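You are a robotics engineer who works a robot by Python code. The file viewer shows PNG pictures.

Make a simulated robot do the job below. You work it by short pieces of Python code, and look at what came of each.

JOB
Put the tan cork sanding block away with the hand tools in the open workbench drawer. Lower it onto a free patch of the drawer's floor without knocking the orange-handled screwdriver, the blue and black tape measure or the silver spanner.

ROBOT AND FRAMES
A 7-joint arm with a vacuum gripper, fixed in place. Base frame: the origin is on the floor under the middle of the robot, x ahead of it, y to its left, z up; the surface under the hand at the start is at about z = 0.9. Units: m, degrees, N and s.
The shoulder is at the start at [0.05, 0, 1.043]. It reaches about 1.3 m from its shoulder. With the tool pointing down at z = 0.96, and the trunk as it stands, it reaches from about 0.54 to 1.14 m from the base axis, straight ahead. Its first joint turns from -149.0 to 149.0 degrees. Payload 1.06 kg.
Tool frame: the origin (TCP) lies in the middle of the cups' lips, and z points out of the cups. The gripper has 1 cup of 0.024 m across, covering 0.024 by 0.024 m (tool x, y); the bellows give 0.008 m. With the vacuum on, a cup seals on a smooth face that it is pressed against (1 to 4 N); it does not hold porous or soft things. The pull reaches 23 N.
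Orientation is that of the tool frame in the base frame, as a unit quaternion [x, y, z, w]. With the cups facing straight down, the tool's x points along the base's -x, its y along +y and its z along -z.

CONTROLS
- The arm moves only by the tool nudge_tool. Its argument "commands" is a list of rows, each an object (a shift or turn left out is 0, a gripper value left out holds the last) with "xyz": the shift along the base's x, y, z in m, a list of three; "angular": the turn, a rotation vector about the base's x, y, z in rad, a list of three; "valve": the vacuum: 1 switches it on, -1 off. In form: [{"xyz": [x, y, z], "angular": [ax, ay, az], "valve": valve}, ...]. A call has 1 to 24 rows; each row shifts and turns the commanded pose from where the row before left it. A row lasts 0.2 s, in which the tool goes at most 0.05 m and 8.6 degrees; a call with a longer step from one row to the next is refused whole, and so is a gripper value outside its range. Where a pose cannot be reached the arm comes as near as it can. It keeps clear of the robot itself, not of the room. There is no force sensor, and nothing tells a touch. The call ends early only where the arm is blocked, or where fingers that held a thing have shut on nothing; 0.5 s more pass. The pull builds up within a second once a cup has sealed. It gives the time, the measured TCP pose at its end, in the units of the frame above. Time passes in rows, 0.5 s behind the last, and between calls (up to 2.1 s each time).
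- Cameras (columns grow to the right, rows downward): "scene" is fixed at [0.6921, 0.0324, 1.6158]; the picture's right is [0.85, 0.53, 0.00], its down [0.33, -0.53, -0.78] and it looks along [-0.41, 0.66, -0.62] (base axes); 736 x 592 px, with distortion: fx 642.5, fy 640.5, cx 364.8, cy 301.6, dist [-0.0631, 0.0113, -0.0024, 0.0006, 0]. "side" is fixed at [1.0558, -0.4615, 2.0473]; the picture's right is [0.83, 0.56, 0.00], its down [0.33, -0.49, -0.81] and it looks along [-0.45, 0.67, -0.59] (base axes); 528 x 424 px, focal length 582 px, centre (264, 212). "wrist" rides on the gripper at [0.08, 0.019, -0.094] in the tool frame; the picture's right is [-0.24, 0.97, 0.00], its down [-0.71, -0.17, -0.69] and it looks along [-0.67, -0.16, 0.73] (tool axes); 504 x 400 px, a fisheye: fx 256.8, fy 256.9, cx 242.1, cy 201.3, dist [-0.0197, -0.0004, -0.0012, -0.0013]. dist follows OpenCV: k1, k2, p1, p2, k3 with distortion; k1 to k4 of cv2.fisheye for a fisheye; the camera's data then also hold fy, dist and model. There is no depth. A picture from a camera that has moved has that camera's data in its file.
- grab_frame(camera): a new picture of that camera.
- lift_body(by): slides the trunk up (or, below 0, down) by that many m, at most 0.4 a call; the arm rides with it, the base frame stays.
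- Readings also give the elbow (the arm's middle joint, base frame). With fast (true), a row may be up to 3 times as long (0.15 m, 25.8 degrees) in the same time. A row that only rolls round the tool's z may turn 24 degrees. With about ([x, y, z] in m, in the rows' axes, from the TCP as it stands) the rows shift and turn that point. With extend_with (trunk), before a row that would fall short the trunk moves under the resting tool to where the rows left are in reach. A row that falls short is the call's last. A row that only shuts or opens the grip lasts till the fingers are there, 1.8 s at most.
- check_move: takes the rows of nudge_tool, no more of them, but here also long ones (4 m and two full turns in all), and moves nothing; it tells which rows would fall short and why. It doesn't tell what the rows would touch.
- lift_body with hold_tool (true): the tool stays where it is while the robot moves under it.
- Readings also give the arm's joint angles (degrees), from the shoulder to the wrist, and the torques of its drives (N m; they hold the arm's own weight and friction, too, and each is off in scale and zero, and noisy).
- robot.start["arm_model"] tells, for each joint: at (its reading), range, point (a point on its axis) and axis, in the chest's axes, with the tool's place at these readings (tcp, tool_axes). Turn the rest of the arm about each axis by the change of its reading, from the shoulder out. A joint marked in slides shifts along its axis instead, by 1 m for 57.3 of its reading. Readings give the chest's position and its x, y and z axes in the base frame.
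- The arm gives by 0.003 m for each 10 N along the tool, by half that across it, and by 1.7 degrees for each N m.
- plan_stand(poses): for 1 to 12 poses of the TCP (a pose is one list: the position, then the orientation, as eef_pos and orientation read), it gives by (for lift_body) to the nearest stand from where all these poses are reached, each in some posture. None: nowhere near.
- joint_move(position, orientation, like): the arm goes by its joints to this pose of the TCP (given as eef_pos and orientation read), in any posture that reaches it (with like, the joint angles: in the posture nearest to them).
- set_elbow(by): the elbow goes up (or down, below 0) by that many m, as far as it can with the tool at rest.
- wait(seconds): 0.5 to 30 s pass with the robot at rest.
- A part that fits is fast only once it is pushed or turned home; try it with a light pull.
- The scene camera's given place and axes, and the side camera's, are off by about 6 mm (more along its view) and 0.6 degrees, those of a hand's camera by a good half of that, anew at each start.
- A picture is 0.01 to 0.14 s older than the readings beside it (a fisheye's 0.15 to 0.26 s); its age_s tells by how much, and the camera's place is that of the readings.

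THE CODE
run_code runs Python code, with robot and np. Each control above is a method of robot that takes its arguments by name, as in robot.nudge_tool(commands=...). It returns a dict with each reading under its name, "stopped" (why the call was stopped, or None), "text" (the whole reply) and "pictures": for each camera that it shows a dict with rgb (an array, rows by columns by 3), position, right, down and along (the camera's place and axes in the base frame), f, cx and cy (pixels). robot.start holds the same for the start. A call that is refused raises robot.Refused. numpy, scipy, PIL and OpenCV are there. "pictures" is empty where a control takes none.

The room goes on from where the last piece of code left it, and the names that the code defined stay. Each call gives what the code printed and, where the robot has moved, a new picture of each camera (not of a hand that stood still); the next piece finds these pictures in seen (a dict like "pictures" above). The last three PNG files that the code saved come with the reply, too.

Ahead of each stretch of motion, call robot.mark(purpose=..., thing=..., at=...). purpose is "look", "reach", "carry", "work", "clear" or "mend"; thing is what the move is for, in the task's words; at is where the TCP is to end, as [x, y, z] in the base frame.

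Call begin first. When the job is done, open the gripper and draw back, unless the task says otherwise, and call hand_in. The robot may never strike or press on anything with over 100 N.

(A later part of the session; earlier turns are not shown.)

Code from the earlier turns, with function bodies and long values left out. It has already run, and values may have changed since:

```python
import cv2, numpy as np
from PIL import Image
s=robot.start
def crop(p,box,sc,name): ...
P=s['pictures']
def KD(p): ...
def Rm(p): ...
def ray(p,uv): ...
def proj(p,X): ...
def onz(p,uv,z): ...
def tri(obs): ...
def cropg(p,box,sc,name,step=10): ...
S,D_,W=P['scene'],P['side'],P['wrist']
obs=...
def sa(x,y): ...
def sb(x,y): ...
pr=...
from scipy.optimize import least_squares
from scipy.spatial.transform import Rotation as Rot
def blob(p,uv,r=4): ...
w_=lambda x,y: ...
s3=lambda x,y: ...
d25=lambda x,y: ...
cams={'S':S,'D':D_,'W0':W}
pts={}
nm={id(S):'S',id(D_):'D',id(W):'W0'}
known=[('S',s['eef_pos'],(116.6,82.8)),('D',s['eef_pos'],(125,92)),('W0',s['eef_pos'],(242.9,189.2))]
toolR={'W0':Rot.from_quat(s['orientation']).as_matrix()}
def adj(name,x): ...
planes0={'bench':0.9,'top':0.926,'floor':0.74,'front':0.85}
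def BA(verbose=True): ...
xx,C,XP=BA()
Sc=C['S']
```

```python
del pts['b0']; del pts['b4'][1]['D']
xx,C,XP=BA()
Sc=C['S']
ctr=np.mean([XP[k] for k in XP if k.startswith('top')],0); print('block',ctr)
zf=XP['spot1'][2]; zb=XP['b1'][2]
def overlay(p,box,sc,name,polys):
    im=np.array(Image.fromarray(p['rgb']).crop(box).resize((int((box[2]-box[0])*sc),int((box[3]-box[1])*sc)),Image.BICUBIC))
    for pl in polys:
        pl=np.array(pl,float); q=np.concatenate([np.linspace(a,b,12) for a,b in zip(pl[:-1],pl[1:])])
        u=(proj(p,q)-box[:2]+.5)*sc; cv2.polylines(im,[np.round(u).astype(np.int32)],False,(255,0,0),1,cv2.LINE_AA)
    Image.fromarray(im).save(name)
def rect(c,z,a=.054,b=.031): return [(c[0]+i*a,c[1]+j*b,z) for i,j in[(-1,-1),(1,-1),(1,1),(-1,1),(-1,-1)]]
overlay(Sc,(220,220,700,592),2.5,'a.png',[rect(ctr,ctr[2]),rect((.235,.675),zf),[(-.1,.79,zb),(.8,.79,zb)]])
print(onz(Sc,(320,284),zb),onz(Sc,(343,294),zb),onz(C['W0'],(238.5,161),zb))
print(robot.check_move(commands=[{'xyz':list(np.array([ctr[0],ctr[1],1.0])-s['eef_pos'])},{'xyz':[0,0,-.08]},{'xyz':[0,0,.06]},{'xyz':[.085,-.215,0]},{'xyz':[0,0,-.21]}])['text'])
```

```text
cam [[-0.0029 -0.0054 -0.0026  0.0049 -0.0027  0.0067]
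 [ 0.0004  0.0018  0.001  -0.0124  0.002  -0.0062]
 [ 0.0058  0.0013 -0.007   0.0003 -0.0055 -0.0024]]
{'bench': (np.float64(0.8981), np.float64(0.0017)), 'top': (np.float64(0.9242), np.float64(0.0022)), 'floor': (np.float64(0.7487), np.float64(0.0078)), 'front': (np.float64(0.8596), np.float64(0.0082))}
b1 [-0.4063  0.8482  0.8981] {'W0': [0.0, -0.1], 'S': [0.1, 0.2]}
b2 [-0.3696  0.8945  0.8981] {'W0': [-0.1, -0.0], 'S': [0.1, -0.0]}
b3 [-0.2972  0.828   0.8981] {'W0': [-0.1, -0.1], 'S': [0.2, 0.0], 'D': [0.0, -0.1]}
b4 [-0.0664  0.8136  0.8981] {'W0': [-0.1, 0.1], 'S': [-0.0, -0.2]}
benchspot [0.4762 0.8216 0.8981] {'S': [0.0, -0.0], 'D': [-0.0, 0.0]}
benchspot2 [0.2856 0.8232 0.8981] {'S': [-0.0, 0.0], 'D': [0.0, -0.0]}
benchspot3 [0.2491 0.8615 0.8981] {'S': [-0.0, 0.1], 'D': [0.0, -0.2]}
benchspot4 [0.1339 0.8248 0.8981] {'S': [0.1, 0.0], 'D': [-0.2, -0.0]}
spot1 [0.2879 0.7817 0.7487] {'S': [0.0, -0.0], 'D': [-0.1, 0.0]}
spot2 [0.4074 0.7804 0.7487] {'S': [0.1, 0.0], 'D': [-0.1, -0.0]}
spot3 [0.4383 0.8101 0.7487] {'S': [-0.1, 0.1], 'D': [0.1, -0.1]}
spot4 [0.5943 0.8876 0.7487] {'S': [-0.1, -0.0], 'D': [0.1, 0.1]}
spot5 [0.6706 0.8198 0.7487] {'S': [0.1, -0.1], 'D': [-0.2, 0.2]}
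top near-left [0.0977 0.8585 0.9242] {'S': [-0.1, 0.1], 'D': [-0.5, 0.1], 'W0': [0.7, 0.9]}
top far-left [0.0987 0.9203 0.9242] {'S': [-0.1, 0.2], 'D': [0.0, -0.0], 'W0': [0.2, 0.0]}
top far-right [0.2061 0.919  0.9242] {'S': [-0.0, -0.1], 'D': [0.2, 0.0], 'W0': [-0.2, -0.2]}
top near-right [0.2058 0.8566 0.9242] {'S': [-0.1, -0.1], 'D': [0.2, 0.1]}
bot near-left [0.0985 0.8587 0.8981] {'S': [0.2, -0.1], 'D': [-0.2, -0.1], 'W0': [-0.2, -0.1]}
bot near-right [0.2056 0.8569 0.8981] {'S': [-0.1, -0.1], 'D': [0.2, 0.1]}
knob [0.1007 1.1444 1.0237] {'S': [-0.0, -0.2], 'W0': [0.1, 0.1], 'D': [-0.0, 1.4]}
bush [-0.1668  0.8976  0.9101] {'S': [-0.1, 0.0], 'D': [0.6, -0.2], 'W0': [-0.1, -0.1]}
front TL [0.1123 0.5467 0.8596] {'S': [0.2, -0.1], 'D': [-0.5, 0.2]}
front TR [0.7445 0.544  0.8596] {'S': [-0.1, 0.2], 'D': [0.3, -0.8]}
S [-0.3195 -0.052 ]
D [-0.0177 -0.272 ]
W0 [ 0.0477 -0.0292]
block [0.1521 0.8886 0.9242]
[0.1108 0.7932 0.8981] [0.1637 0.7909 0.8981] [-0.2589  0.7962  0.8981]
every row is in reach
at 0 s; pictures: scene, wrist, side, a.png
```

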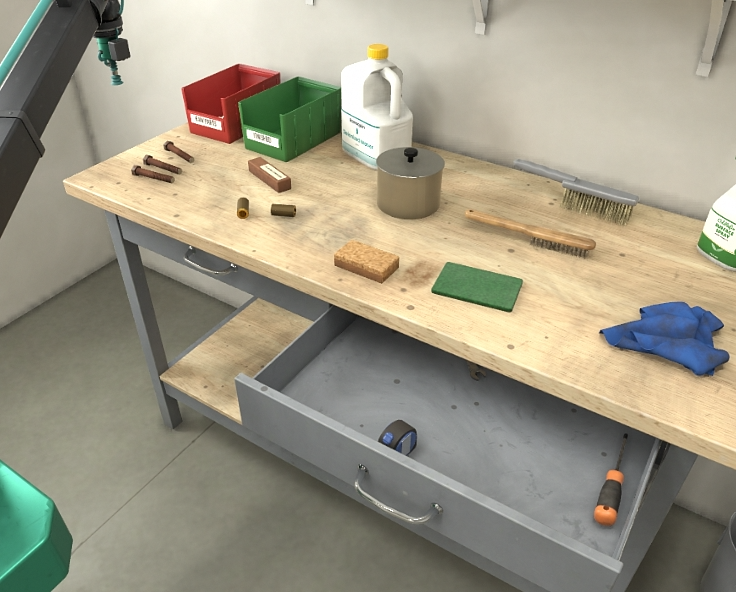

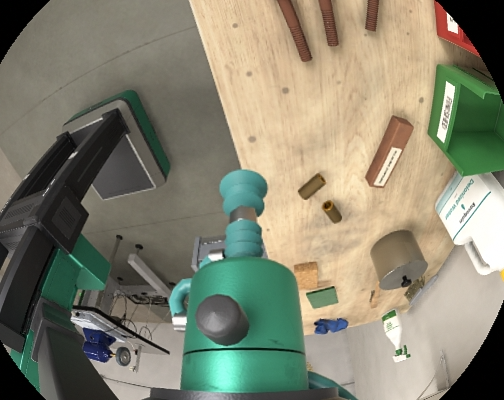

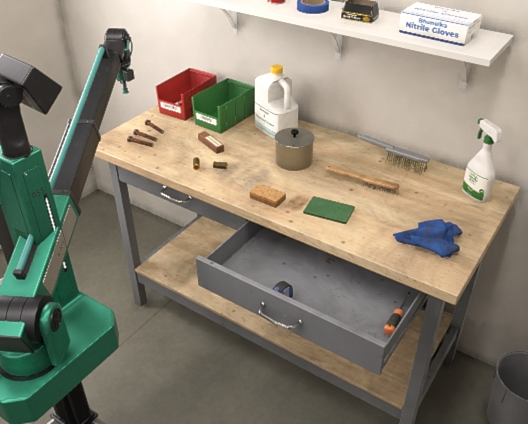

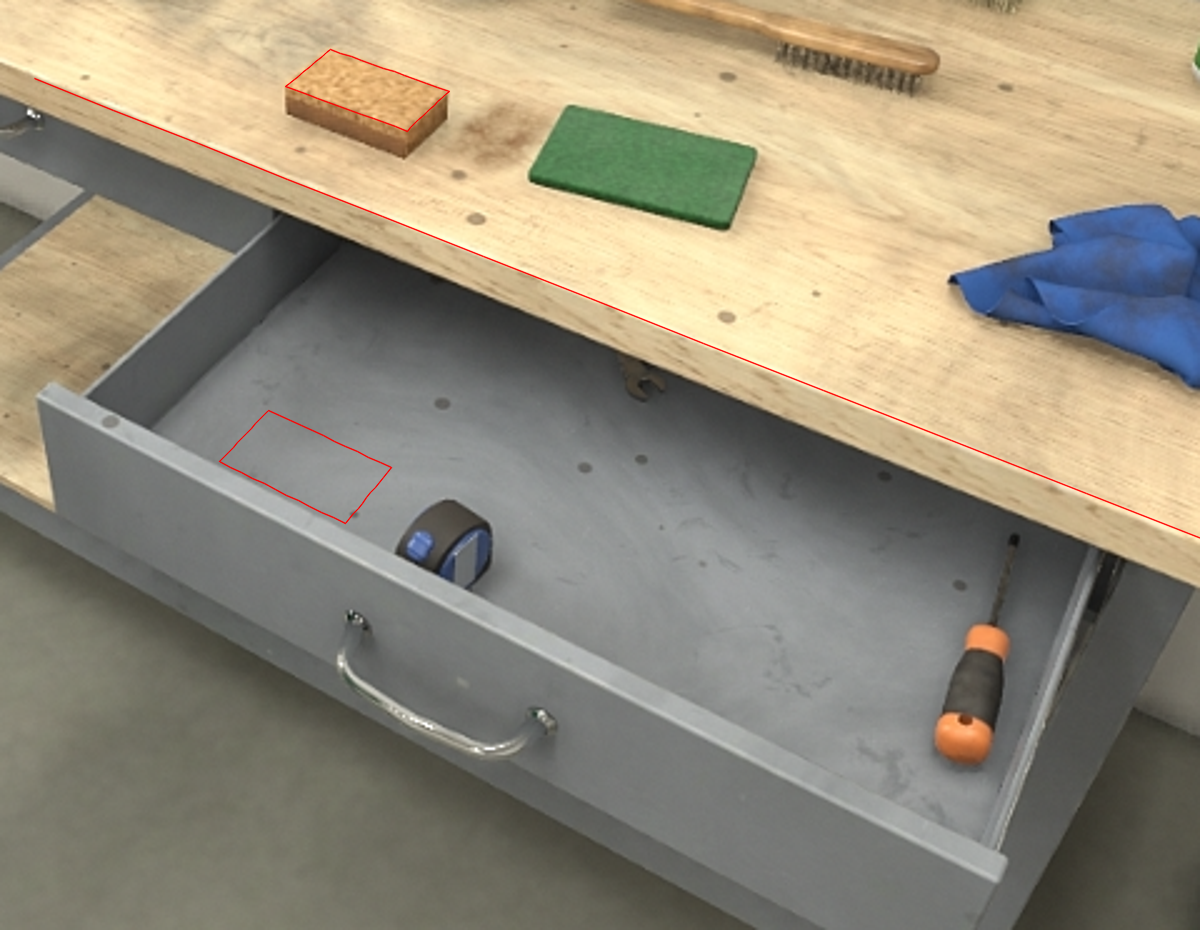

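```python
def path_rows(way,vmax=.045,acc=.016,smooth=None):
    way=np.array(way,float); L=np.r_[0,np.cumsum(np.linalg.norm(np.diff(way,axis=0),axis=1))]
    n=1
    while True:
        v=np.minimum(vmax,acc*np.minimum(np.arange(1,n+1),np.arange(n,0,-1)))
        if v.sum()>=L[-1]: break
        n+=1
    t=np.r_[0,np.cumsum(v)]*L[-1]/v.sum()
    q=np.stack([np.interp(t,L,way[:,i]) for i in range(3)],1)
    return [{'xyz':[float(a) for a in d]} for d in np.diff(q,axis=0)]
def bez(*cp,n=60):
    from math import comb
    cp=np.array(cp,float);m=len(cp)-1;t=np.linspace(0,1,n)[:,None]
    return sum(comb(m,i)*t**i*(1-t)**(m-i)*cp[i] for i in range(m+1))
p0=np.array(s['eef_pos']); p1=np.array([.152,.8886,.975])
rows=path_rows(bez(p0,[.11,.885,1.09],p1)); print(len(rows))
robot.mark(purpose='reach',thing='tan cork sanding block',at=[.152,.8886,.922])
r1=robot.nudge_tool(commands=rows); print(r1['text'])
```

```text
16
t: 0.9
eef_pos: [-0.4095, 0.8431, 1.1613]
orientation: [0.0, 1.0, 0.0, -0.001]
joint angles: [-118.6, 108.0, 13.8, 16.5, 0.0, -108.0, 118.6]
joint torques: [-1.68, 19.32, 9.2, 9.81, -0.03, 0.3, 0.16]
elbow: [-0.3646, 0.7573, 1.3251]
joints allow a turn about the tool's z of: [50.0, 0.0]
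trunk travel left (down, up): [-0.538, 0.172]
chest position: [0.0008, 0.0006, 1.0438]
chest axes: [[1.0, 0.0001, -0.0003], [-0.0001, 1.0, -0.0003], [0.0003, 0.0003, 1.0]]
stopped in row 2: the arm was blocked (arm near the robot's body); the commanded pose is now the measured one
at 1 s; pictures: scene, wrist, side
```

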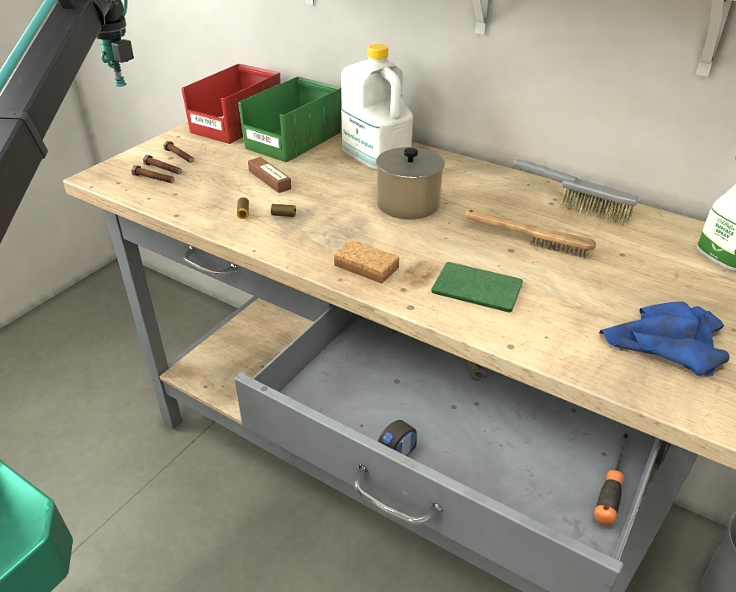

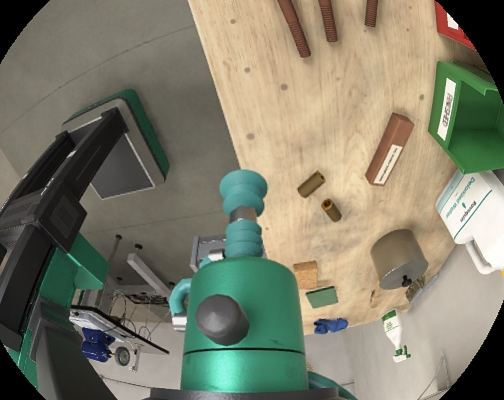

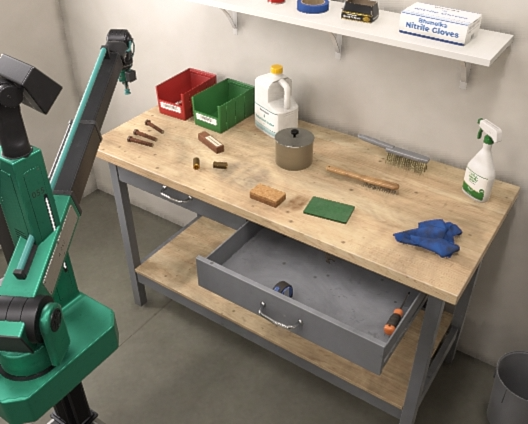

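```python
p0=np.array(r1['eef_pos'])
def chk(rows,l=''):
    try: print(l,robot.check_move(commands=rows)['text'])
    except robot.Refused as e: print(l,'REF',e)
rows=path_rows(bez(p0,[.11,.885,1.09],p1)); chk(rows,'same')
chk(path_rows([p0,p1]),'straight')
chk([{'xyz':list(p1-p0)}],'long')
for d in [(.04,0,0),(.04,.02,0),(0,0,-.04),(0,0,.04),(0,-.04,0),(0,.04,0),(-.04,0,0)]: chk([{'xyz':list(d)}],str(d))
for a in (.14,-.14,.6,-.6): chk([{'angular':[0,0,a]}],str(a))
print(robot.plan_stand(poses=[[.152,.8886,.92,0,1,0,0],[.245,.68,.775,0,1,0,0]])['text'])
```

```text
same every row is in reach
straight every row is in reach
long every row is in reach
(0.04, 0, 0) every row is in reach
(0.04, 0.02, 0) every row is in reach
(0, 0, -0.04) would fall short: row 1 (row 1: the arm would meet the robot's body; short by 0.039 m and 0.0 degrees; another posture of the arm reaches the last pose; with extend_with the robot looks for a place from which the rows are in reach)
(0, 0, 0.04) would fall short: row 1 (row 1: the arm would meet the robot's body; short by 0.041 m and 0.0 degrees; another posture of the arm reaches the last pose; with extend_with the robot looks for a place from which the rows are in reach)
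(0, -0.04, 0) would fall short: row 1 (row 1: the arm would meet the robot's body; short by 0.04 m and 0.0 degrees; no clear posture reaches the last pose from here; it does with the tool turned by [-11.0, 11.0, 0.0] degrees about the base axes; with extend_with the robot looks for a place from which the rows are in reach)
(0, 0.04, 0) every row is in reach
(-0.04, 0, 0) would fall short: row 1 (row 1: the arm would meet the robot's body; short by 0.04 m and 0.0 degrees; no clear posture reaches the last pose from here; it does with the tool turned by [0.0, 15.0, 0.0] degrees about the base axes; with extend_with the robot looks for a place from which the rows are in reach)
0.14 would fall short: row 1 (row 1: the arm would meet the robot's body; short by 0.0 m and 8.0 degrees; another posture of the arm reaches the last pose; with extend_with the robot looks for a place from which the rows are in reach)
-0.14 would fall short: row 1 (row 1: the arm would meet the robot's body; short by 0.0 m and 8.0 degrees; another posture of the arm reaches the last pose; with extend_with the robot looks for a place from which the rows are in reach)
0.6 would fall short: row 1 (row 1: the arm would meet the robot's body; short by 0.0 m and 35.0 degrees; another posture of the arm reaches the last pose; with extend_with the robot looks for a place from which the rows are in reach)
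-0.6 would fall short: row 1 (row 1: the arm would meet the robot's body; short by 0.0 m and 35.0 degrees; another posture of the arm reaches the last pose; with extend_with the robot looks for a place from which the rows are in reach)
by: 0.0
at 1 s; pictures: scene, wrist, side
```

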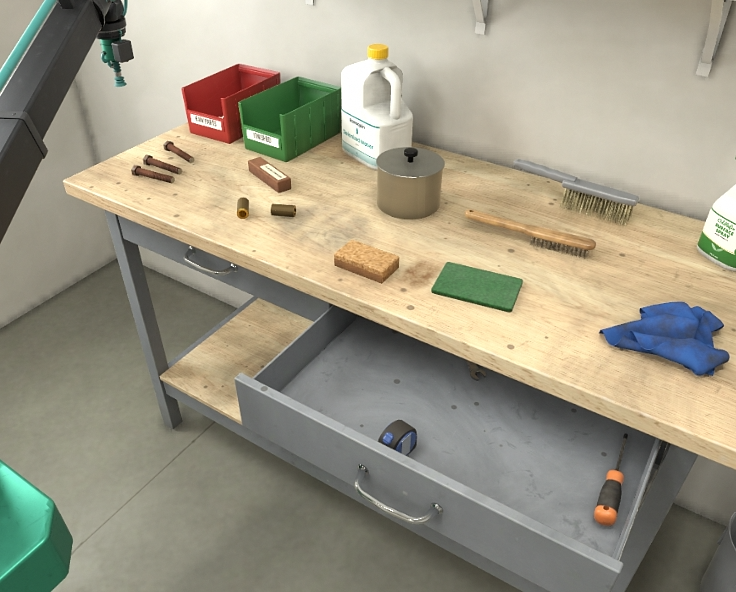

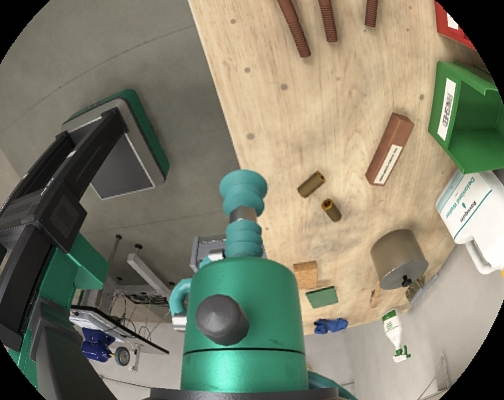

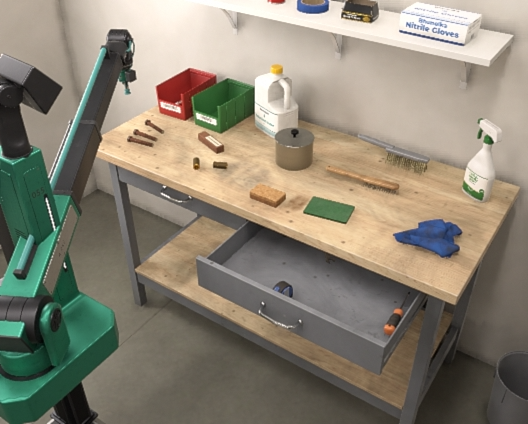

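```python
pa=p0+[.043,.014,-.003]
rows=[{'xyz':[float(a) for a in pa-p0]}]
way=bez(pa,pa+[.12,.035,-.012],[.11,.8886,1.08],p1)
L=np.r_[0,np.cumsum(np.linalg.norm(np.diff(way,axis=0),axis=1))]
v=np.r_[[.045]*12,.032,.016]; t=np.r_[0,np.cumsum(v)]*L[-1]/v.sum()
q=np.stack([np.interp(t,L,way[:,i]) for i in range(3)],1)
rows+=[{'xyz':[float(a) for a in d]} for d in np.diff(q,axis=0)]
c=robot.check_move(commands=rows)['text']; print(c,np.diff(t))
if 'every row' in c:
    robot.mark(purpose='reach',thing='tan cork sanding block',at=[.152,.8886,.922])
    r1=robot.nudge_tool(commands=rows); print(r1['text'])
```

```text
every row is in reach [0.0433 0.0433 0.0433 0.0433 0.0433 0.0433 0.0433 0.0433 0.0433 0.0433
 0.0433 0.0433 0.0308 0.0154]
t: 4.5
eef_pos: [0.1555, 0.8893, 0.9777]
orientation: [0.0, 1.0, 0.0, -0.001]
joint angles: [-83.3, 98.0, 11.0, 13.3, 0.0, -98.1, 83.4]
joint torques: [-2.3, 17.6, 2.85, 5.31, -0.06, 0.32, 0.19]
elbow: [0.1441, 0.7871, 1.1568]
joints allow a turn about the tool's z of: [80.0, -250.0]
trunk travel left (down, up): [-0.538, 0.172]
chest position: [0.0004, 0.0004, 1.0439]
chest axes: [[1.0, 0.0, 0.0001], [0.0, 1.0, -0.0001], [-0.0001, 0.0001, 1.0]]
at 5 s; pictures: scene, wrist, side
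```

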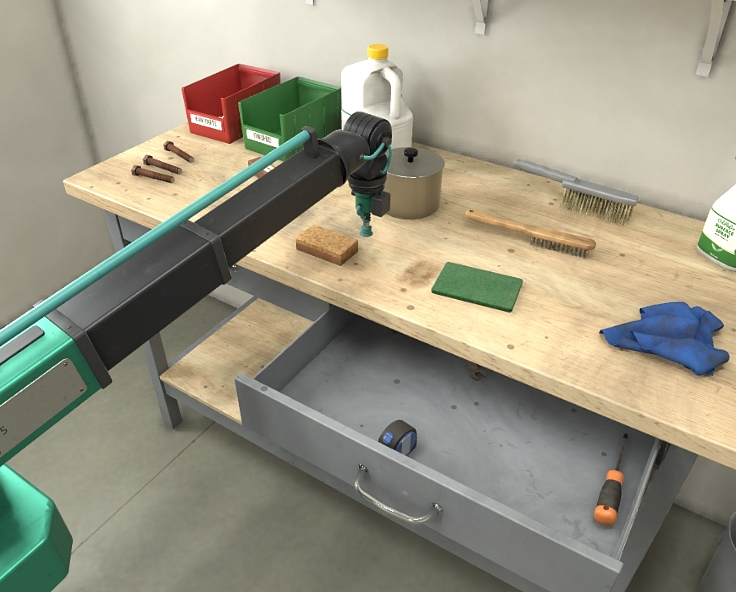

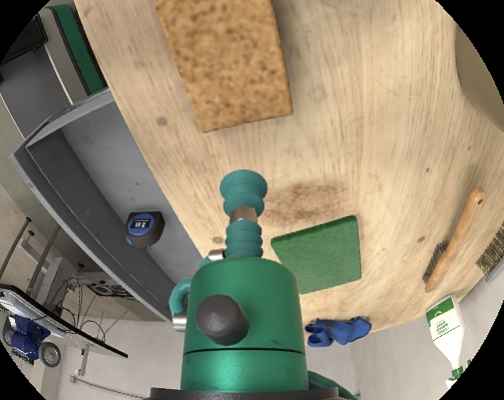

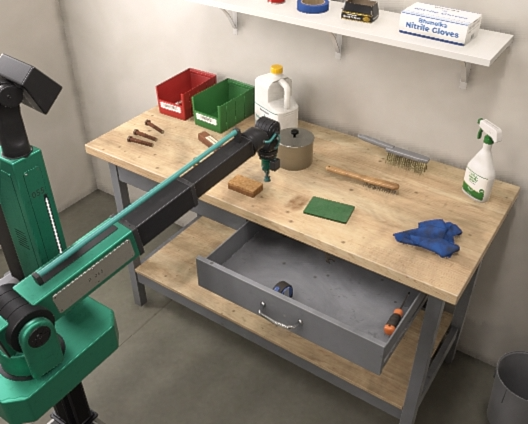

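```python
prev=seen
g={k:robot.grab_frame(camera=k) for k in('scene','side','wrist')}
print(g['wrist']['text'])
P1={k:g[k]['pictures'][k] for k in g}
print(P1['wrist']['position'],prev['wrist']['position'])
cropg(P1['scene'],(285,205,395,280),10,'a.png')
cropg(P1['side'],(220,160,285,205),16,'b.png')
cropg(P1['wrist'],(0,0,400,330),3,'c.png',20)
```

```text
taken
[0.0744 0.9068 1.0705] [0.0744 0.9068 1.0705]
at 5 s; pictures: a.png, b.png, c.png
```

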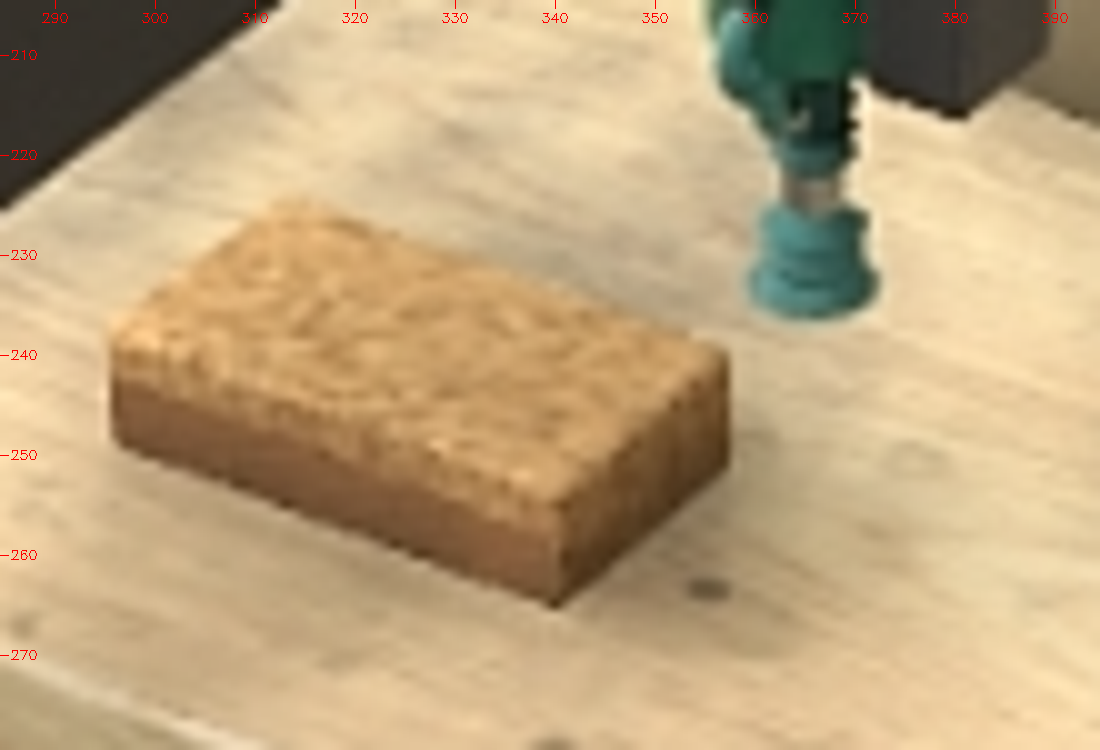

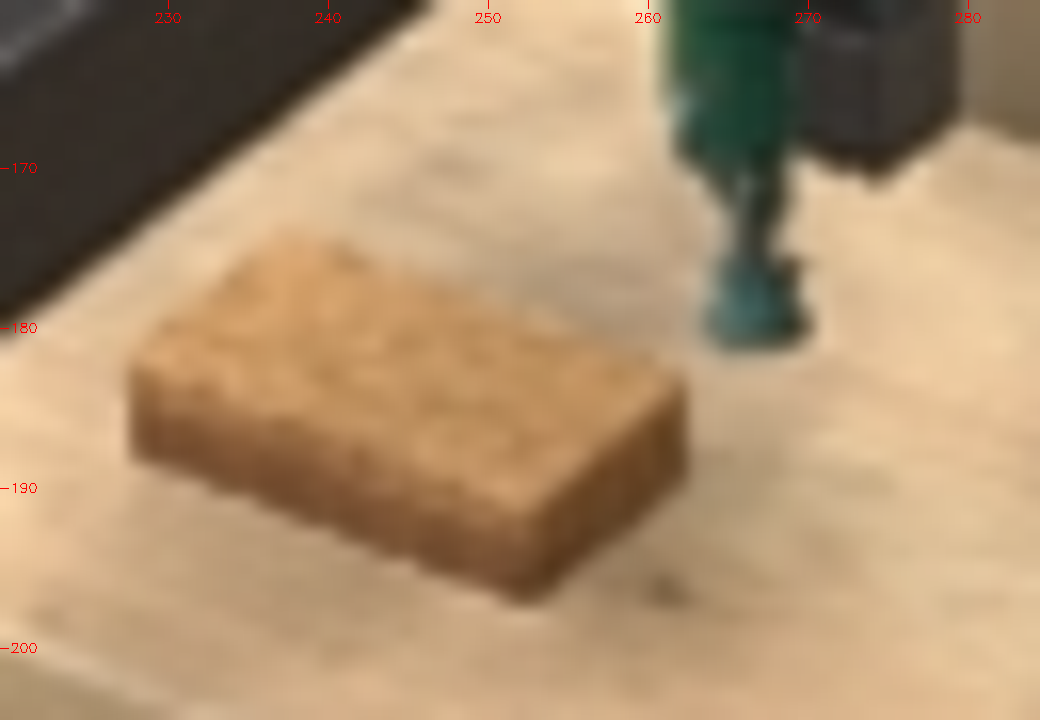

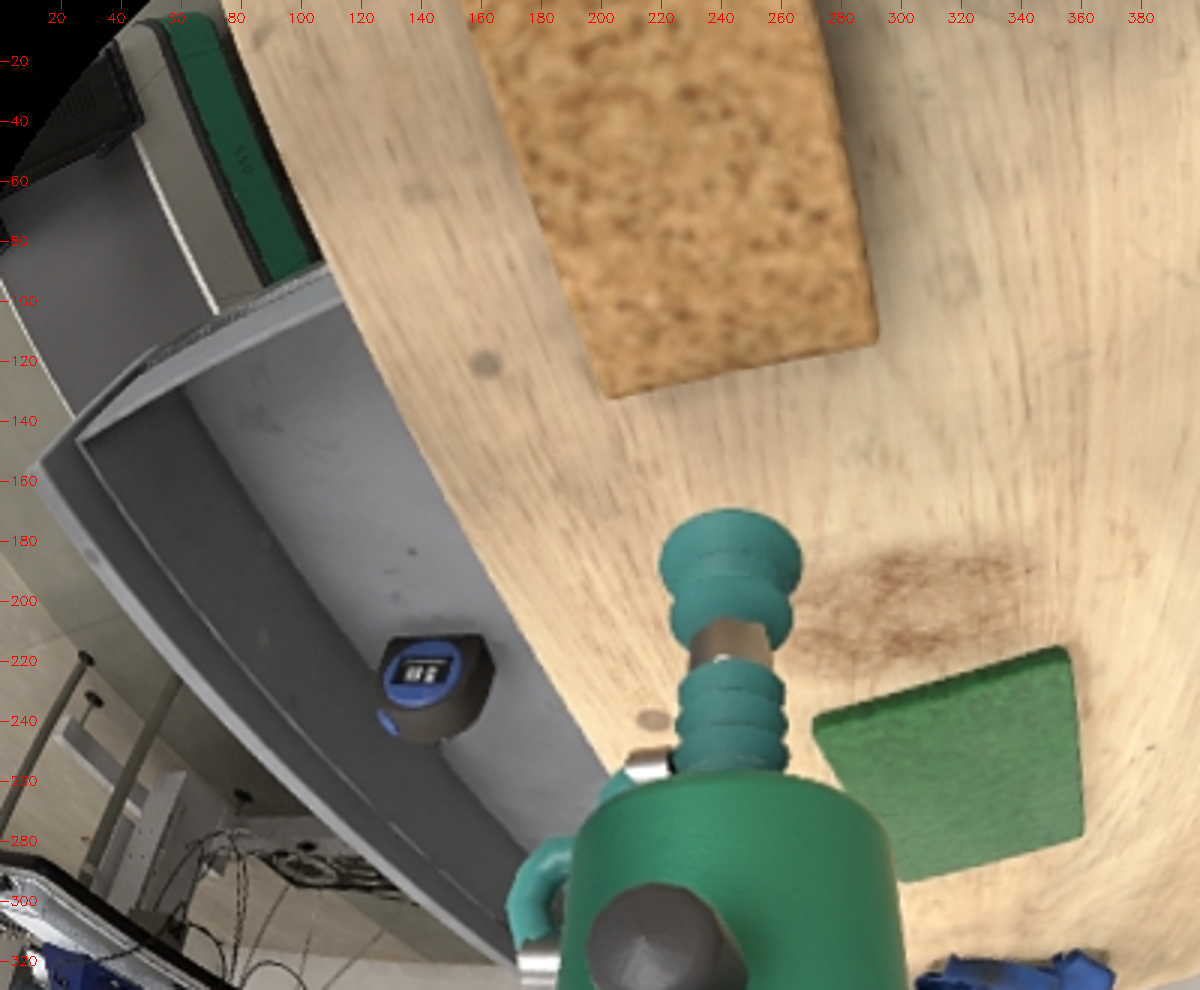

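```python
W1=P1['wrist']; cams['W1']=W1; toolR['W1']=Rot.from_quat(r1['orientation']).as_matrix()
camoff=W['position']-np.array(s['eef_pos']); tcp1=W1['position']-camoff; print(tcp1)
known+= [('S',tcp1,(365.9,232.8)),('D',tcp1,(266.8,179.8))]
pts['benchspot4'][1]['W1']=blob(W1,(161.5,121),9)
pts['benchspot2'][1]['W1']=blob(W1,(217.3,239.5),7)
pts['n nl']=('top',{'S':(295.3,237.8),'D':(227.4,182.3)})
pts['n fl']=('top',{'S':(314,223.8),'D':(237.5,173.6)})
pts['n fr']=('top',{'S':(357.6,239.8),'D':(262.5,183),'W1':(292.6,113.6)})
pts['n nr']=('top',{'S':(340.2,254.3),'D':(252.8,191.3),'W1':(203,132.8)})
pts['n bnr']=('bench',{'S':(340.2,265.5),'D':(252.8,197.5)})
pts['fspot']=('floor',{'S':blob(S,sa(354,514),3),'W1':blob(W1,(136.8,183.4),3)})
print(pts['fspot'])
xx,C,XP=BA()
Sc=C['S']; ctr=np.mean([XP[k] for k in('n nl','n fl','n fr','n nr')],0); print('block',ctr)
zf=XP['spot1'][2]
for k,uv,z in [('floor corner',(61.5,128),zf),('floor front',(125,222),zf),('tape1',(130,211.5),zf),('tape2',(160,211),zf),('edge',(140,150),.899)]: print(k,onz(C['W1'],uv,z))
```

```text
[0.1536 0.888  0.9769]
('floor', {'S': (np.float64(361.17), np.float64(425.35)), 'W1': (np.float64(136.87), np.float64(183.6))})
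cam [[ 0.0034 -0.0043 -0.0022  0.0133 -0.0081  0.013 ]
 [ 0.0055 -0.0008  0.0043 -0.0051 -0.005  -0.0014]
 [ 0.0065  0.0011 -0.0031  0.0009 -0.0288  0.0011]]
{'bench': (np.float64(0.9013), np.float64(0.0012)), 'top': (np.float64(0.9364), np.float64(0.0015)), 'floor': (np.float64(0.7477), np.float64(0.0019)), 'front': (np.float64(0.8624), np.float64(0.0074))}
b1 [-0.3999  0.8475  0.9013] {'W0': [-0.0, 0.0], 'S': [0.0, -0.2]}
b2 [-0.3633  0.8934  0.9013] {'W0': [-0.0, -0.0], 'S': [0.0, -0.0]}
b3 [-0.2906  0.8273  0.9013] {'W0': [0.0, 0.1], 'S': [-0.0, 0.0], 'D': [-0.1, -0.1]}
b4 [-0.0577  0.8122  0.9013] {'W0': [0.1, -0.6], 'S': [0.1, 1.1]}
benchspot [0.4805 0.8304 0.9013] {'S': [0.0, -0.0], 'D': [-0.0, 0.0]}
benchspot2 [0.289  0.8322 0.9013] {'S': [0.3, -0.9], 'D': [0.2, -0.5], 'W1': [-0.4, 0.1]}
benchspot3 [0.2528 0.868  0.9013] {'S': [0.0, 0.1], 'D': [-0.0, -0.2]}
benchspot4 [0.1363 0.8295 0.9013] {'S': [-0.7, -0.3], 'D': [-0.8, -0.3], 'W1': [0.2, 0.3]}
spot1 [0.2914 0.7926 0.7477] {'S': [0.0, -0.0], 'D': [-0.1, 0.0]}
spot2 [0.4115 0.7926 0.7477] {'S': [0.0, -0.0], 'D': [-0.1, 0.0]}
spot3 [0.4422 0.823  0.7477] {'S': [-0.1, 0.0], 'D': [0.2, -0.0]}
spot4 [0.5988 0.9036 0.7477] {'S': [-0.1, -0.1], 'D': [0.3, 0.2]}
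spot5 [0.6761 0.8355 0.7477] {'S': [0.0, -0.2], 'D': [-0.0, 0.4]}
top near-left [0.1088 0.8534 0.9364] {'S': [0.1, -0.3], 'D': [-0.5, -0.1], 'W0': [-0.0, 2.4]}
top far-left [0.1082 0.9162 0.9364] {'S': [0.0, -0.5], 'D': [-0.1, -0.4], 'W0': [-0.3, 1.2]}
top far-right [0.215  0.915  0.9364] {'S': [0.2, -0.4], 'D': [-0.0, -0.1], 'W0': [-0.6, 0.0]}
top near-right [0.2159 0.8516 0.9364] {'S': [-0.0, -0.1], 'D': [0.0, 0.1]}
bot near-left [0.1046 0.8601 0.9013] {'S': [0.1, 1.1], 'D': [-0.3, 0.5], 'W0': [0.9, -2.7]}
bot near-right [0.2095 0.8628 0.9013] {'S': [-0.1, -0.1], 'D': [0.1, 0.1]}
knob [0.1061 1.1417 1.0334] {'S': [0.1, -0.3], 'W0': [0.0, -0.0], 'D': [-0.2, 1.4]}
bush [-0.16    0.8964  0.9151] {'S': [-0.3, 0.1], 'D': [0.5, -0.1], 'W0': [0.1, 0.0]}
front TL [0.1201 0.5497 0.8624] {'S': [0.2, -0.1], 'D': [-0.4, 0.2]}
front TR [0.7517 0.5534 0.8624] {'S': [-0.1, 0.2], 'D': [0.4, -0.8]}
n nl [0.0157 0.8554 0.9364] {'S': [0.0, 0.2], 'D': [-0.0, -0.5]}
n fl [0.0142 0.9185 0.9364] {'S': [-0.2, 0.1], 'D': [0.3, -0.1]}
n fr [0.1368 0.9225 0.9364] {'S': [8.5, 1.5], 'D': [4.8, 0.9], 'W1': [-0.1, -0.4]}
n nr [0.1371 0.8673 0.9364] {'S': [10.3, 0.2], 'D': [5.5, 0.2], 'W1': [-0.2, -0.2]}
n bnr [0.113  0.868  0.9013] {'S': [0.1, -0.0], 'D': [-0.2, 0.0]}
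fspot [0.295  0.6633 0.7477] {'S': [-0.2, -0.0], 'W1': [0.1, 0.1]}
S [-0.5574 -0.0328]
D [-0.2958 -0.2935]
W0 [0.425  0.2333]
S [-1.8482  1.1649]
D [-1.0055  0.34  ]
block [0.0759 0.8909 0.9364]
floor corner [0.143  0.5825 0.7477]
floor front [0.3826 0.579  0.7477]
tape1 [0.3563 0.6095 0.7477]
tape2 [0.3699 0.6738 0.7477]
edge [0.1561 0.7985 0.899 ]
at 5 s; pictures: none, as the robot has not moved
```

```python
print({k:P1[k]['age_s'] for k in P1})
r2=robot.wait(seconds=1.0); print(r2['text'])
P2={k:robot.grab_frame(camera=k)['pictures'][k] for k in('scene','side','wrist')}
cropg(P2['scene'],(275,205,385,280),10,'a.png')
cropg(P2['side'],(215,160,280,205),16,'b.png')
cropg(P2['wrist'],(0,0,400,330),3,'c.png',20)
```

```text
{'scene': 0.026, 'side': 0.027, 'wrist': 0.169}
t: 5.6
eef_pos: [0.1554, 0.8893, 0.978]
orientation: [0.0, 1.0, 0.0, -0.001]
joint angles: [-83.4, 98.1, 11.0, 13.3, 0.0, -98.1, 83.4]
joint torques: [-2.09, 17.45, 2.28, 5.56, 0.08, 0.24, 0.15]
elbow: [0.1441, 0.7871, 1.1568]
trunk travel left (down, up): [-0.538, 0.172]
chest position: [0.0004, 0.0005, 1.0439]
chest axes: [[1.0, 0.0, 0.0001], [0.0, 1.0, -0.0002], [-0.0001, 0.0002, 1.0]]
at 6 s; pictures: scene, wrist, side, a.png, b.png, c.png
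```

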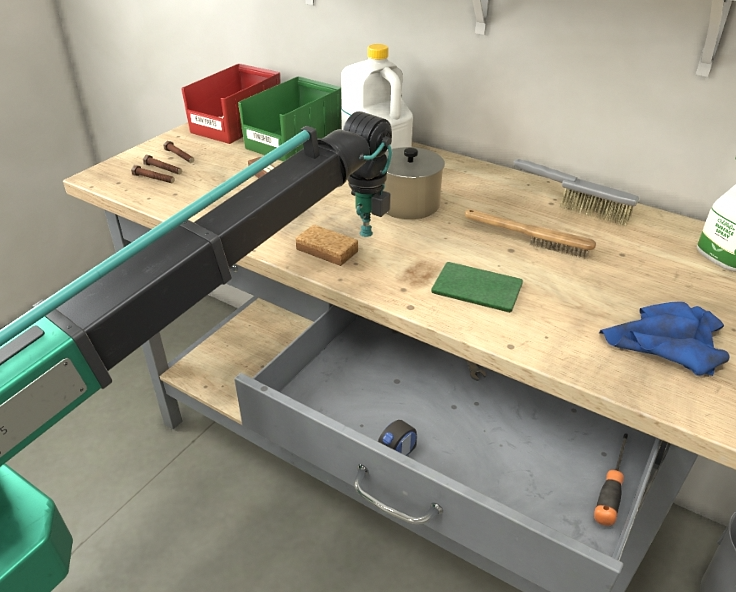

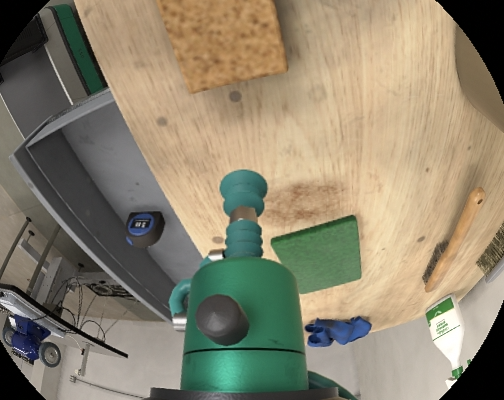

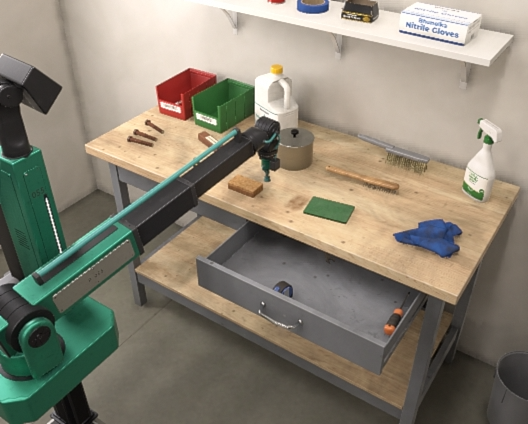

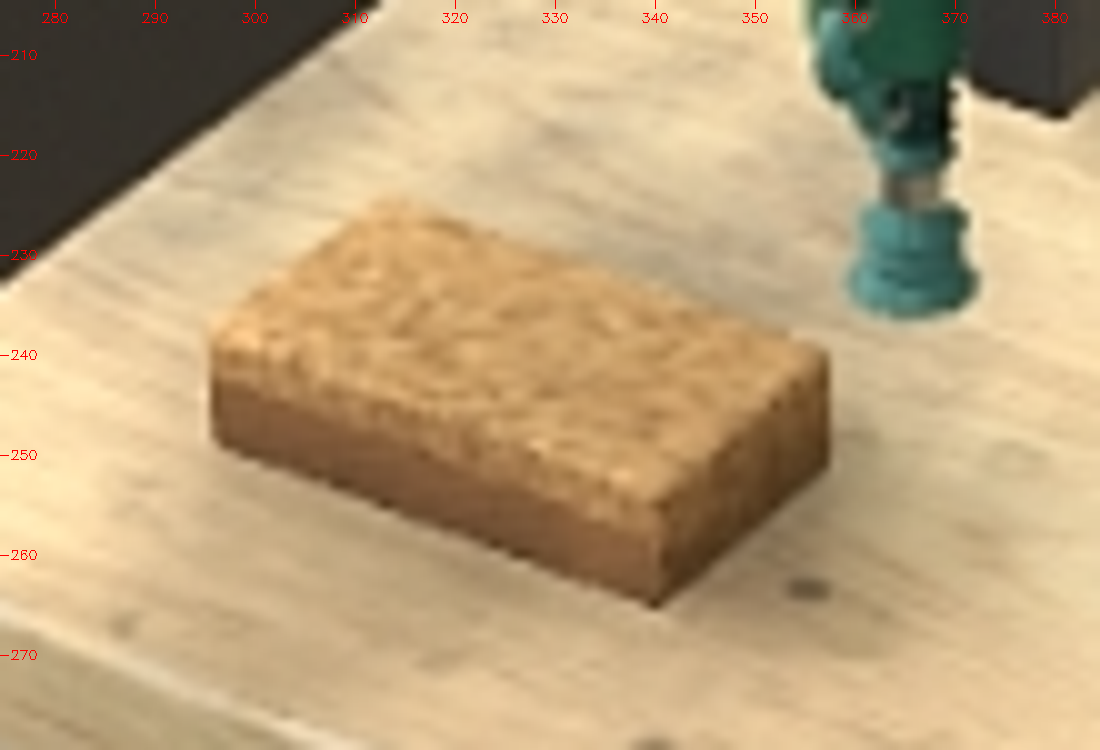

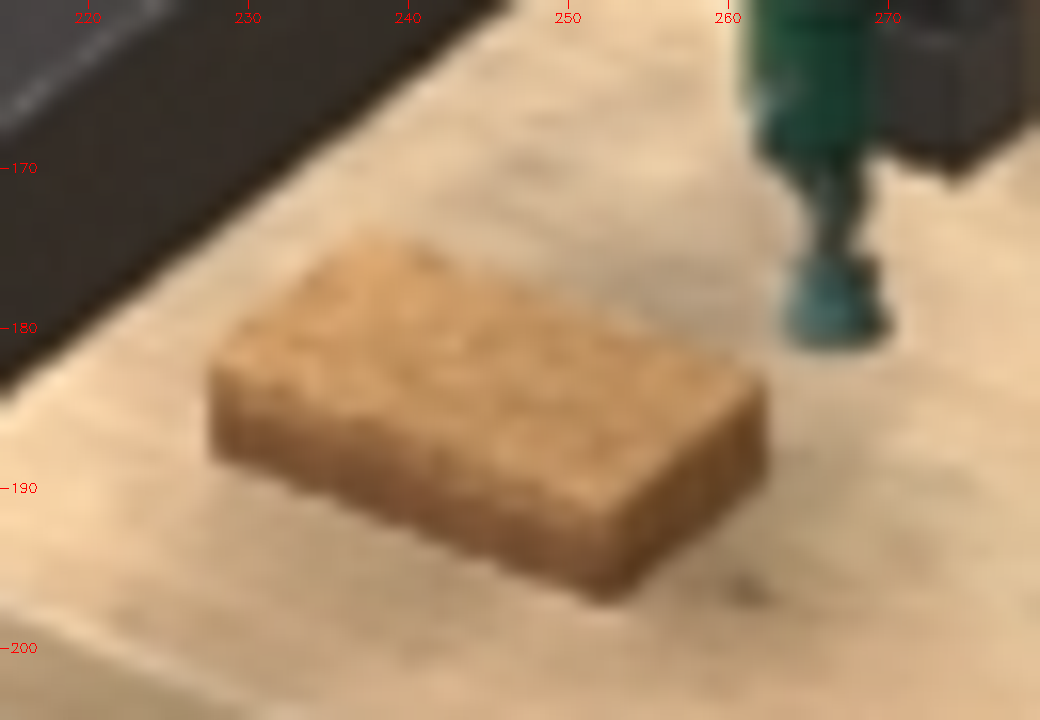

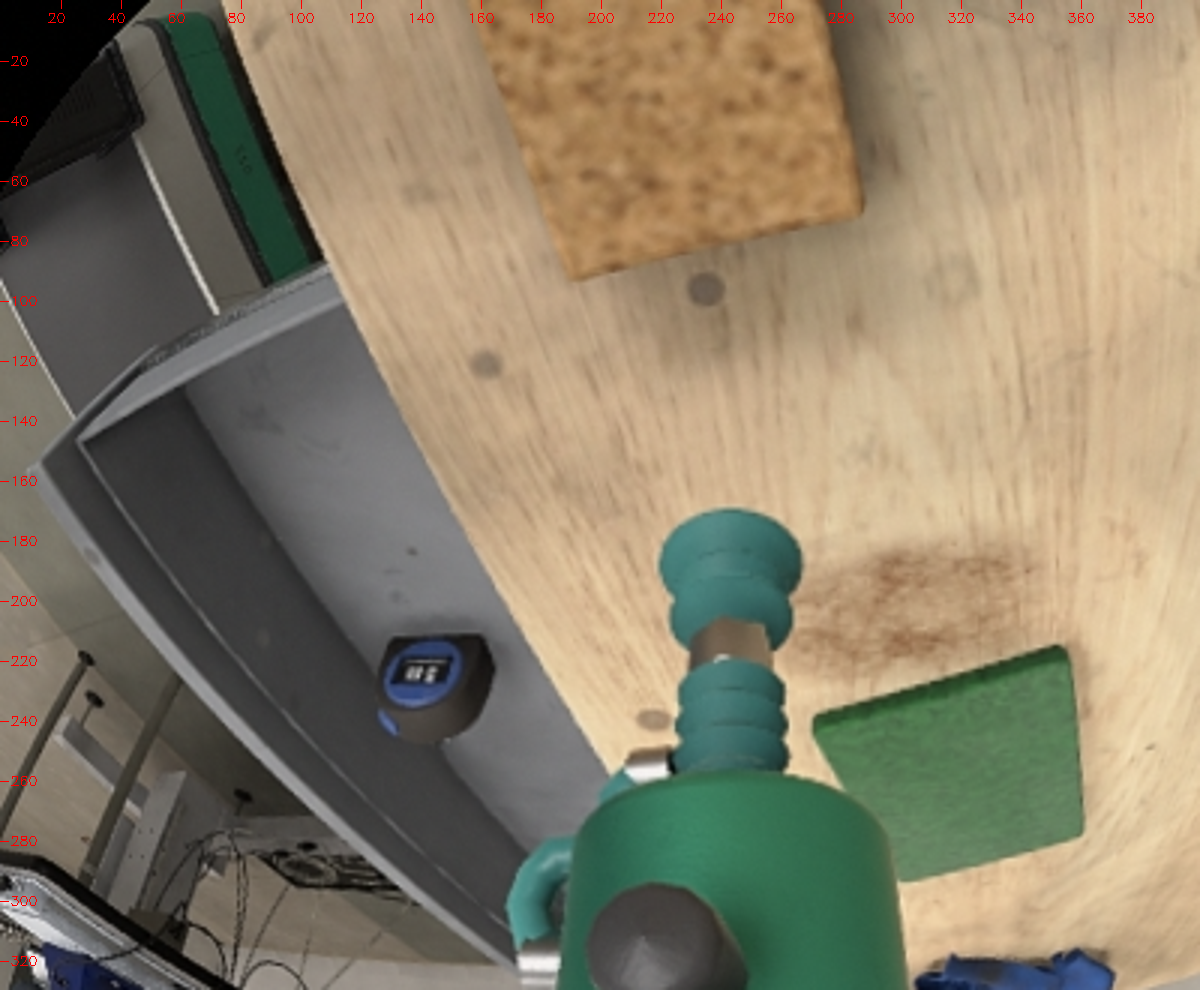

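```python
W1=P2['wrist']; cams['W1']=W1; print(W1['position']-r2['eef_pos'],camoff,W1['along'],W['along'])
known=known[:3]+[('S',r2['eef_pos'],(365.9,232.8)),('D',r2['eef_pos'],(266.8,179.8))]
pts['benchspot4'][1]['W1']=blob(W1,(161.5,121),9)
pts['benchspot2'][1]['W1']=blob(W1,(217.3,239.5),7)
pts['n fr'][1]['W1']=(287.8,70.8); pts['n nr'][1]['W1']=(190.6,93.5)
pts['bs5']=('bench',{'S':blob(P2['scene'],(355.3,263.3),4),'W1':blob(W1,(235,96),9)})
xx,C,XP=BA()
Sc=C['S']; ctr=np.mean([XP[k] for k in('n nl','n fl','n fr','n nr')],0); print('block',ctr)
zf=XP['spot1'][2]
for k,uv,z in [('floor corner',(61.5,128),zf),('floor front',(125,222),zf),('tape1',(130,211.5),zf),('tape2',(160,211),zf),('edge',(140,150),.899)]: print(k,onz(C['W1'],uv,z))
```

```text
[-0.0811  0.0174  0.0927] [-0.0792  0.0188  0.0936] [ 0.6649 -0.1608 -0.7294] [ 0.6664 -0.1638 -0.7274]
cam [[ 0.0035 -0.0015 -0.0031  0.0093 -0.0046  0.0132]
 [ 0.0052  0.0004  0.0035 -0.0075 -0.0023 -0.0023]
 [ 0.0059  0.0007 -0.006  -0.0025 -0.0117 -0.0056]]
{'bench': (np.float64(0.8993), np.float64(0.0009)), 'top': (np.float64(0.9272), np.float64(0.0011)), 'floor': (np.float64(0.7445), np.float64(0.0017)), 'front': (np.float64(0.86), np.float64(0.008))}
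b1 [-0.4045  0.8488  0.8993] {'W0': [-0.0, 0.0], 'S': [0.0, -0.1]}
b2 [-0.3681  0.8952  0.8993] {'W0': [-0.1, 0.0], 'S': [0.1, -0.2]}
b3 [-0.2953  0.8291  0.8993] {'W0': [-0.1, 0.1], 'S': [0.1, -0.2], 'D': [-0.1, -0.2]}
b4 [-0.0638  0.8156  0.8993] {'W0': [0.0, 0.2], 'S': [-0.1, -0.1]}
benchspot [0.4784 0.8288 0.8993] {'S': [0.0, -0.0], 'D': [-0.1, 0.0]}
benchspot2 [0.2877 0.8333 0.8993] {'S': [1.3, -1.3], 'D': [0.8, -0.7], 'W1': [-2.7, -0.2]}
benchspot3 [0.2507 0.867  0.8993] {'S': [-0.0, 0.1], 'D': [0.0, -0.2]}
benchspot4 [0.1357 0.8285 0.8993] {'S': [-0.2, 0.1], 'D': [-0.4, 0.0], 'W1': [0.1, 0.1]}
spot1 [0.2881 0.7924 0.7445] {'S': [0.0, -0.0], 'D': [-0.1, 0.1]}
spot2 [0.4083 0.7921 0.7445] {'S': [0.0, -0.0], 'D': [-0.1, 0.0]}
spot3 [0.4392 0.8223 0.7445] {'S': [-0.1, 0.0], 'D': [0.2, -0.0]}
spot4 [0.5958 0.9021 0.7445] {'S': [-0.1, -0.1], 'D': [0.2, 0.2]}
spot5 [0.6732 0.834  0.7445] {'S': [0.1, -0.1], 'D': [-0.1, 0.3]}
top near-left [0.1007 0.8606 0.9272] {'S': [-0.1, 0.1], 'D': [-0.5, 0.1], 'W0': [0.7, 1.2]}
top far-left [0.1011 0.9228 0.9272] {'S': [-0.1, 0.2], 'D': [-0.1, 0.0], 'W0': [0.3, 0.2]}
top far-right [0.2085 0.9221 0.9272] {'S': [0.0, -0.0], 'D': [0.1, 0.2], 'W0': [-0.1, -0.3]}
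top near-right [0.2086 0.8596 0.9272] {'S': [-0.1, -0.1], 'D': [0.2, 0.2]}
bot near-left [0.1008 0.862  0.8993] {'S': [0.2, 0.2], 'D': [-0.2, 0.1], 'W0': [0.1, -0.5]}
bot near-right [0.2073 0.862  0.8993] {'S': [-0.1, -0.1], 'D': [0.2, 0.2]}
knob [0.1014 1.1467 1.0272] {'S': [0.0, -0.1], 'W0': [0.2, 0.1], 'D': [-0.2, 1.6]}
bush [-0.1651  0.8992  0.9115] {'S': [-0.2, 0.1], 'D': [0.5, -0.2], 'W0': [-0.0, -0.0]}
front TL [0.1164 0.5503 0.86  ] {'S': [0.1, -0.1], 'D': [-0.3, 0.2]}
front TR [0.749  0.5526 0.86  ] {'S': [-0.2, 0.2], 'D': [0.4, -1.0]}
n nl [0.0059 0.8642 0.9272] {'S': [0.0, 0.2], 'D': [-0.1, -0.5]}
n fl [0.0046 0.9277 0.9272] {'S': [-0.2, 0.1], 'D': [0.3, -0.1]}
n fr [0.1116 0.9255 0.9272] {'S': [-0.5, 0.2], 'D': [-0.1, 0.1], 'W1': [0.1, 0.1]}
n nr [0.1123 0.8657 0.9272] {'S': [0.0, -0.1], 'D': [-0.2, 0.0], 'W1': [0.0, 0.0]}
n bnr [0.1106 0.8676 0.8993] {'S': [0.1, -0.0], 'D': [-0.1, 0.1]}
fspot [0.2919 0.6638 0.7445] {'S': [0.2, -0.1], 'W1': [-0.2, -0.1]}
bs5 [0.1307 0.8884 0.8993] {'S': [0.2, 0.8], 'W1': [0.0, -0.1]}
S [-0.3728  0.0825]
D [-0.053  -0.1678]
W0 [-0.0308 -0.0314]
S [ 0.3596 -0.101 ]
D [ 0.2634 -0.2751]
block [0.0586 0.8958 0.9272]
floor corner [0.1408 0.5796 0.7445]
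floor front [0.3794 0.5818 0.7445]
tape1 [0.3534 0.6116 0.7445]
tape2 [0.3666 0.6761 0.7445]
edge [0.1549 0.7984 0.899 ]
at 6 s; pictures: none, as the robot has not moved
```

```python
def rows_by(way,v):
    way=np.array(way,float); L=np.r_[0,np.cumsum(np.linalg.norm(np.diff(way,axis=0),axis=1))]
    v=np.array(v,float); t=np.r_[0,np.cumsum(v)]*L[-1]/v.sum()
    q=np.stack([np.interp(t,L,way[:,i]) for i in range(3)],1)
    return [{'xyz':[float(a) for a in d]} for d in np.diff(q,axis=0)],q
p0=np.array(r2['eef_pos']); pg=np.array([.0585,.8955,.9225])
way=np.r_[bez(p0,[.075,.8945,.978],[pg[0],pg[1],.975],[pg[0],pg[1],.94]),[pg]]
rows,q=rows_by(way,[14,26,30,24,16,11,7,5,4]); print(q)
rows[-3]['valve']=1
robot.mark(purpose='reach',thing='tan cork sanding block',at=list(map(float,pg)))
r3=robot.nudge_tool(commands=rows); print(r3['text'])
P3={k:robot.grab_frame(camera=k)['pictures'][k] for k in('scene','side','wrist')}
cropg(P3['scene'],(275,195,385,280),10,'a.png')
cropg(P3['wrist'],(100,0,400,330),3,'c.png',20)
```

```text
[[0.1554 0.8893 0.978 ]
 [0.1414 0.8902 0.978 ]
 [0.1155 0.8919 0.9774]
 [0.0858 0.8938 0.9745]
 [0.0647 0.8951 0.9642]
 [0.059  0.8955 0.9495]
 [0.0585 0.8955 0.9385]
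 [0.0585 0.8955 0.9315]
 [0.0585 0.8955 0.9265]
 [0.0585 0.8955 0.9225]]
t: 7.5
eef_pos: [0.0577, 0.8958, 0.9278]
orientation: [0.001, 1.0, 0.001, 0.001]
joint angles: [-89.5, 94.9, 10.9, 13.1, -0.1, -94.7, 89.6]
joint torques: [-1.68, -7.29, -2.78, -0.32, 0.14, 0.1, 0.13]
elbow: [0.0542, 0.7938, 1.1087]
joints allow a turn about the tool's z of: [80.0, -260.0]
trunk travel left (down, up): [-0.538, 0.172]
chest position: [-0.0006, -0.0008, 1.0441]
chest axes: [[1.0, -0.0001, 0.0001], [0.0001, 1.0, 0.0011], [-0.0001, -0.0011, 1.0]]
at 8 s; pictures: scene, wrist, side, a.png, c.png
```

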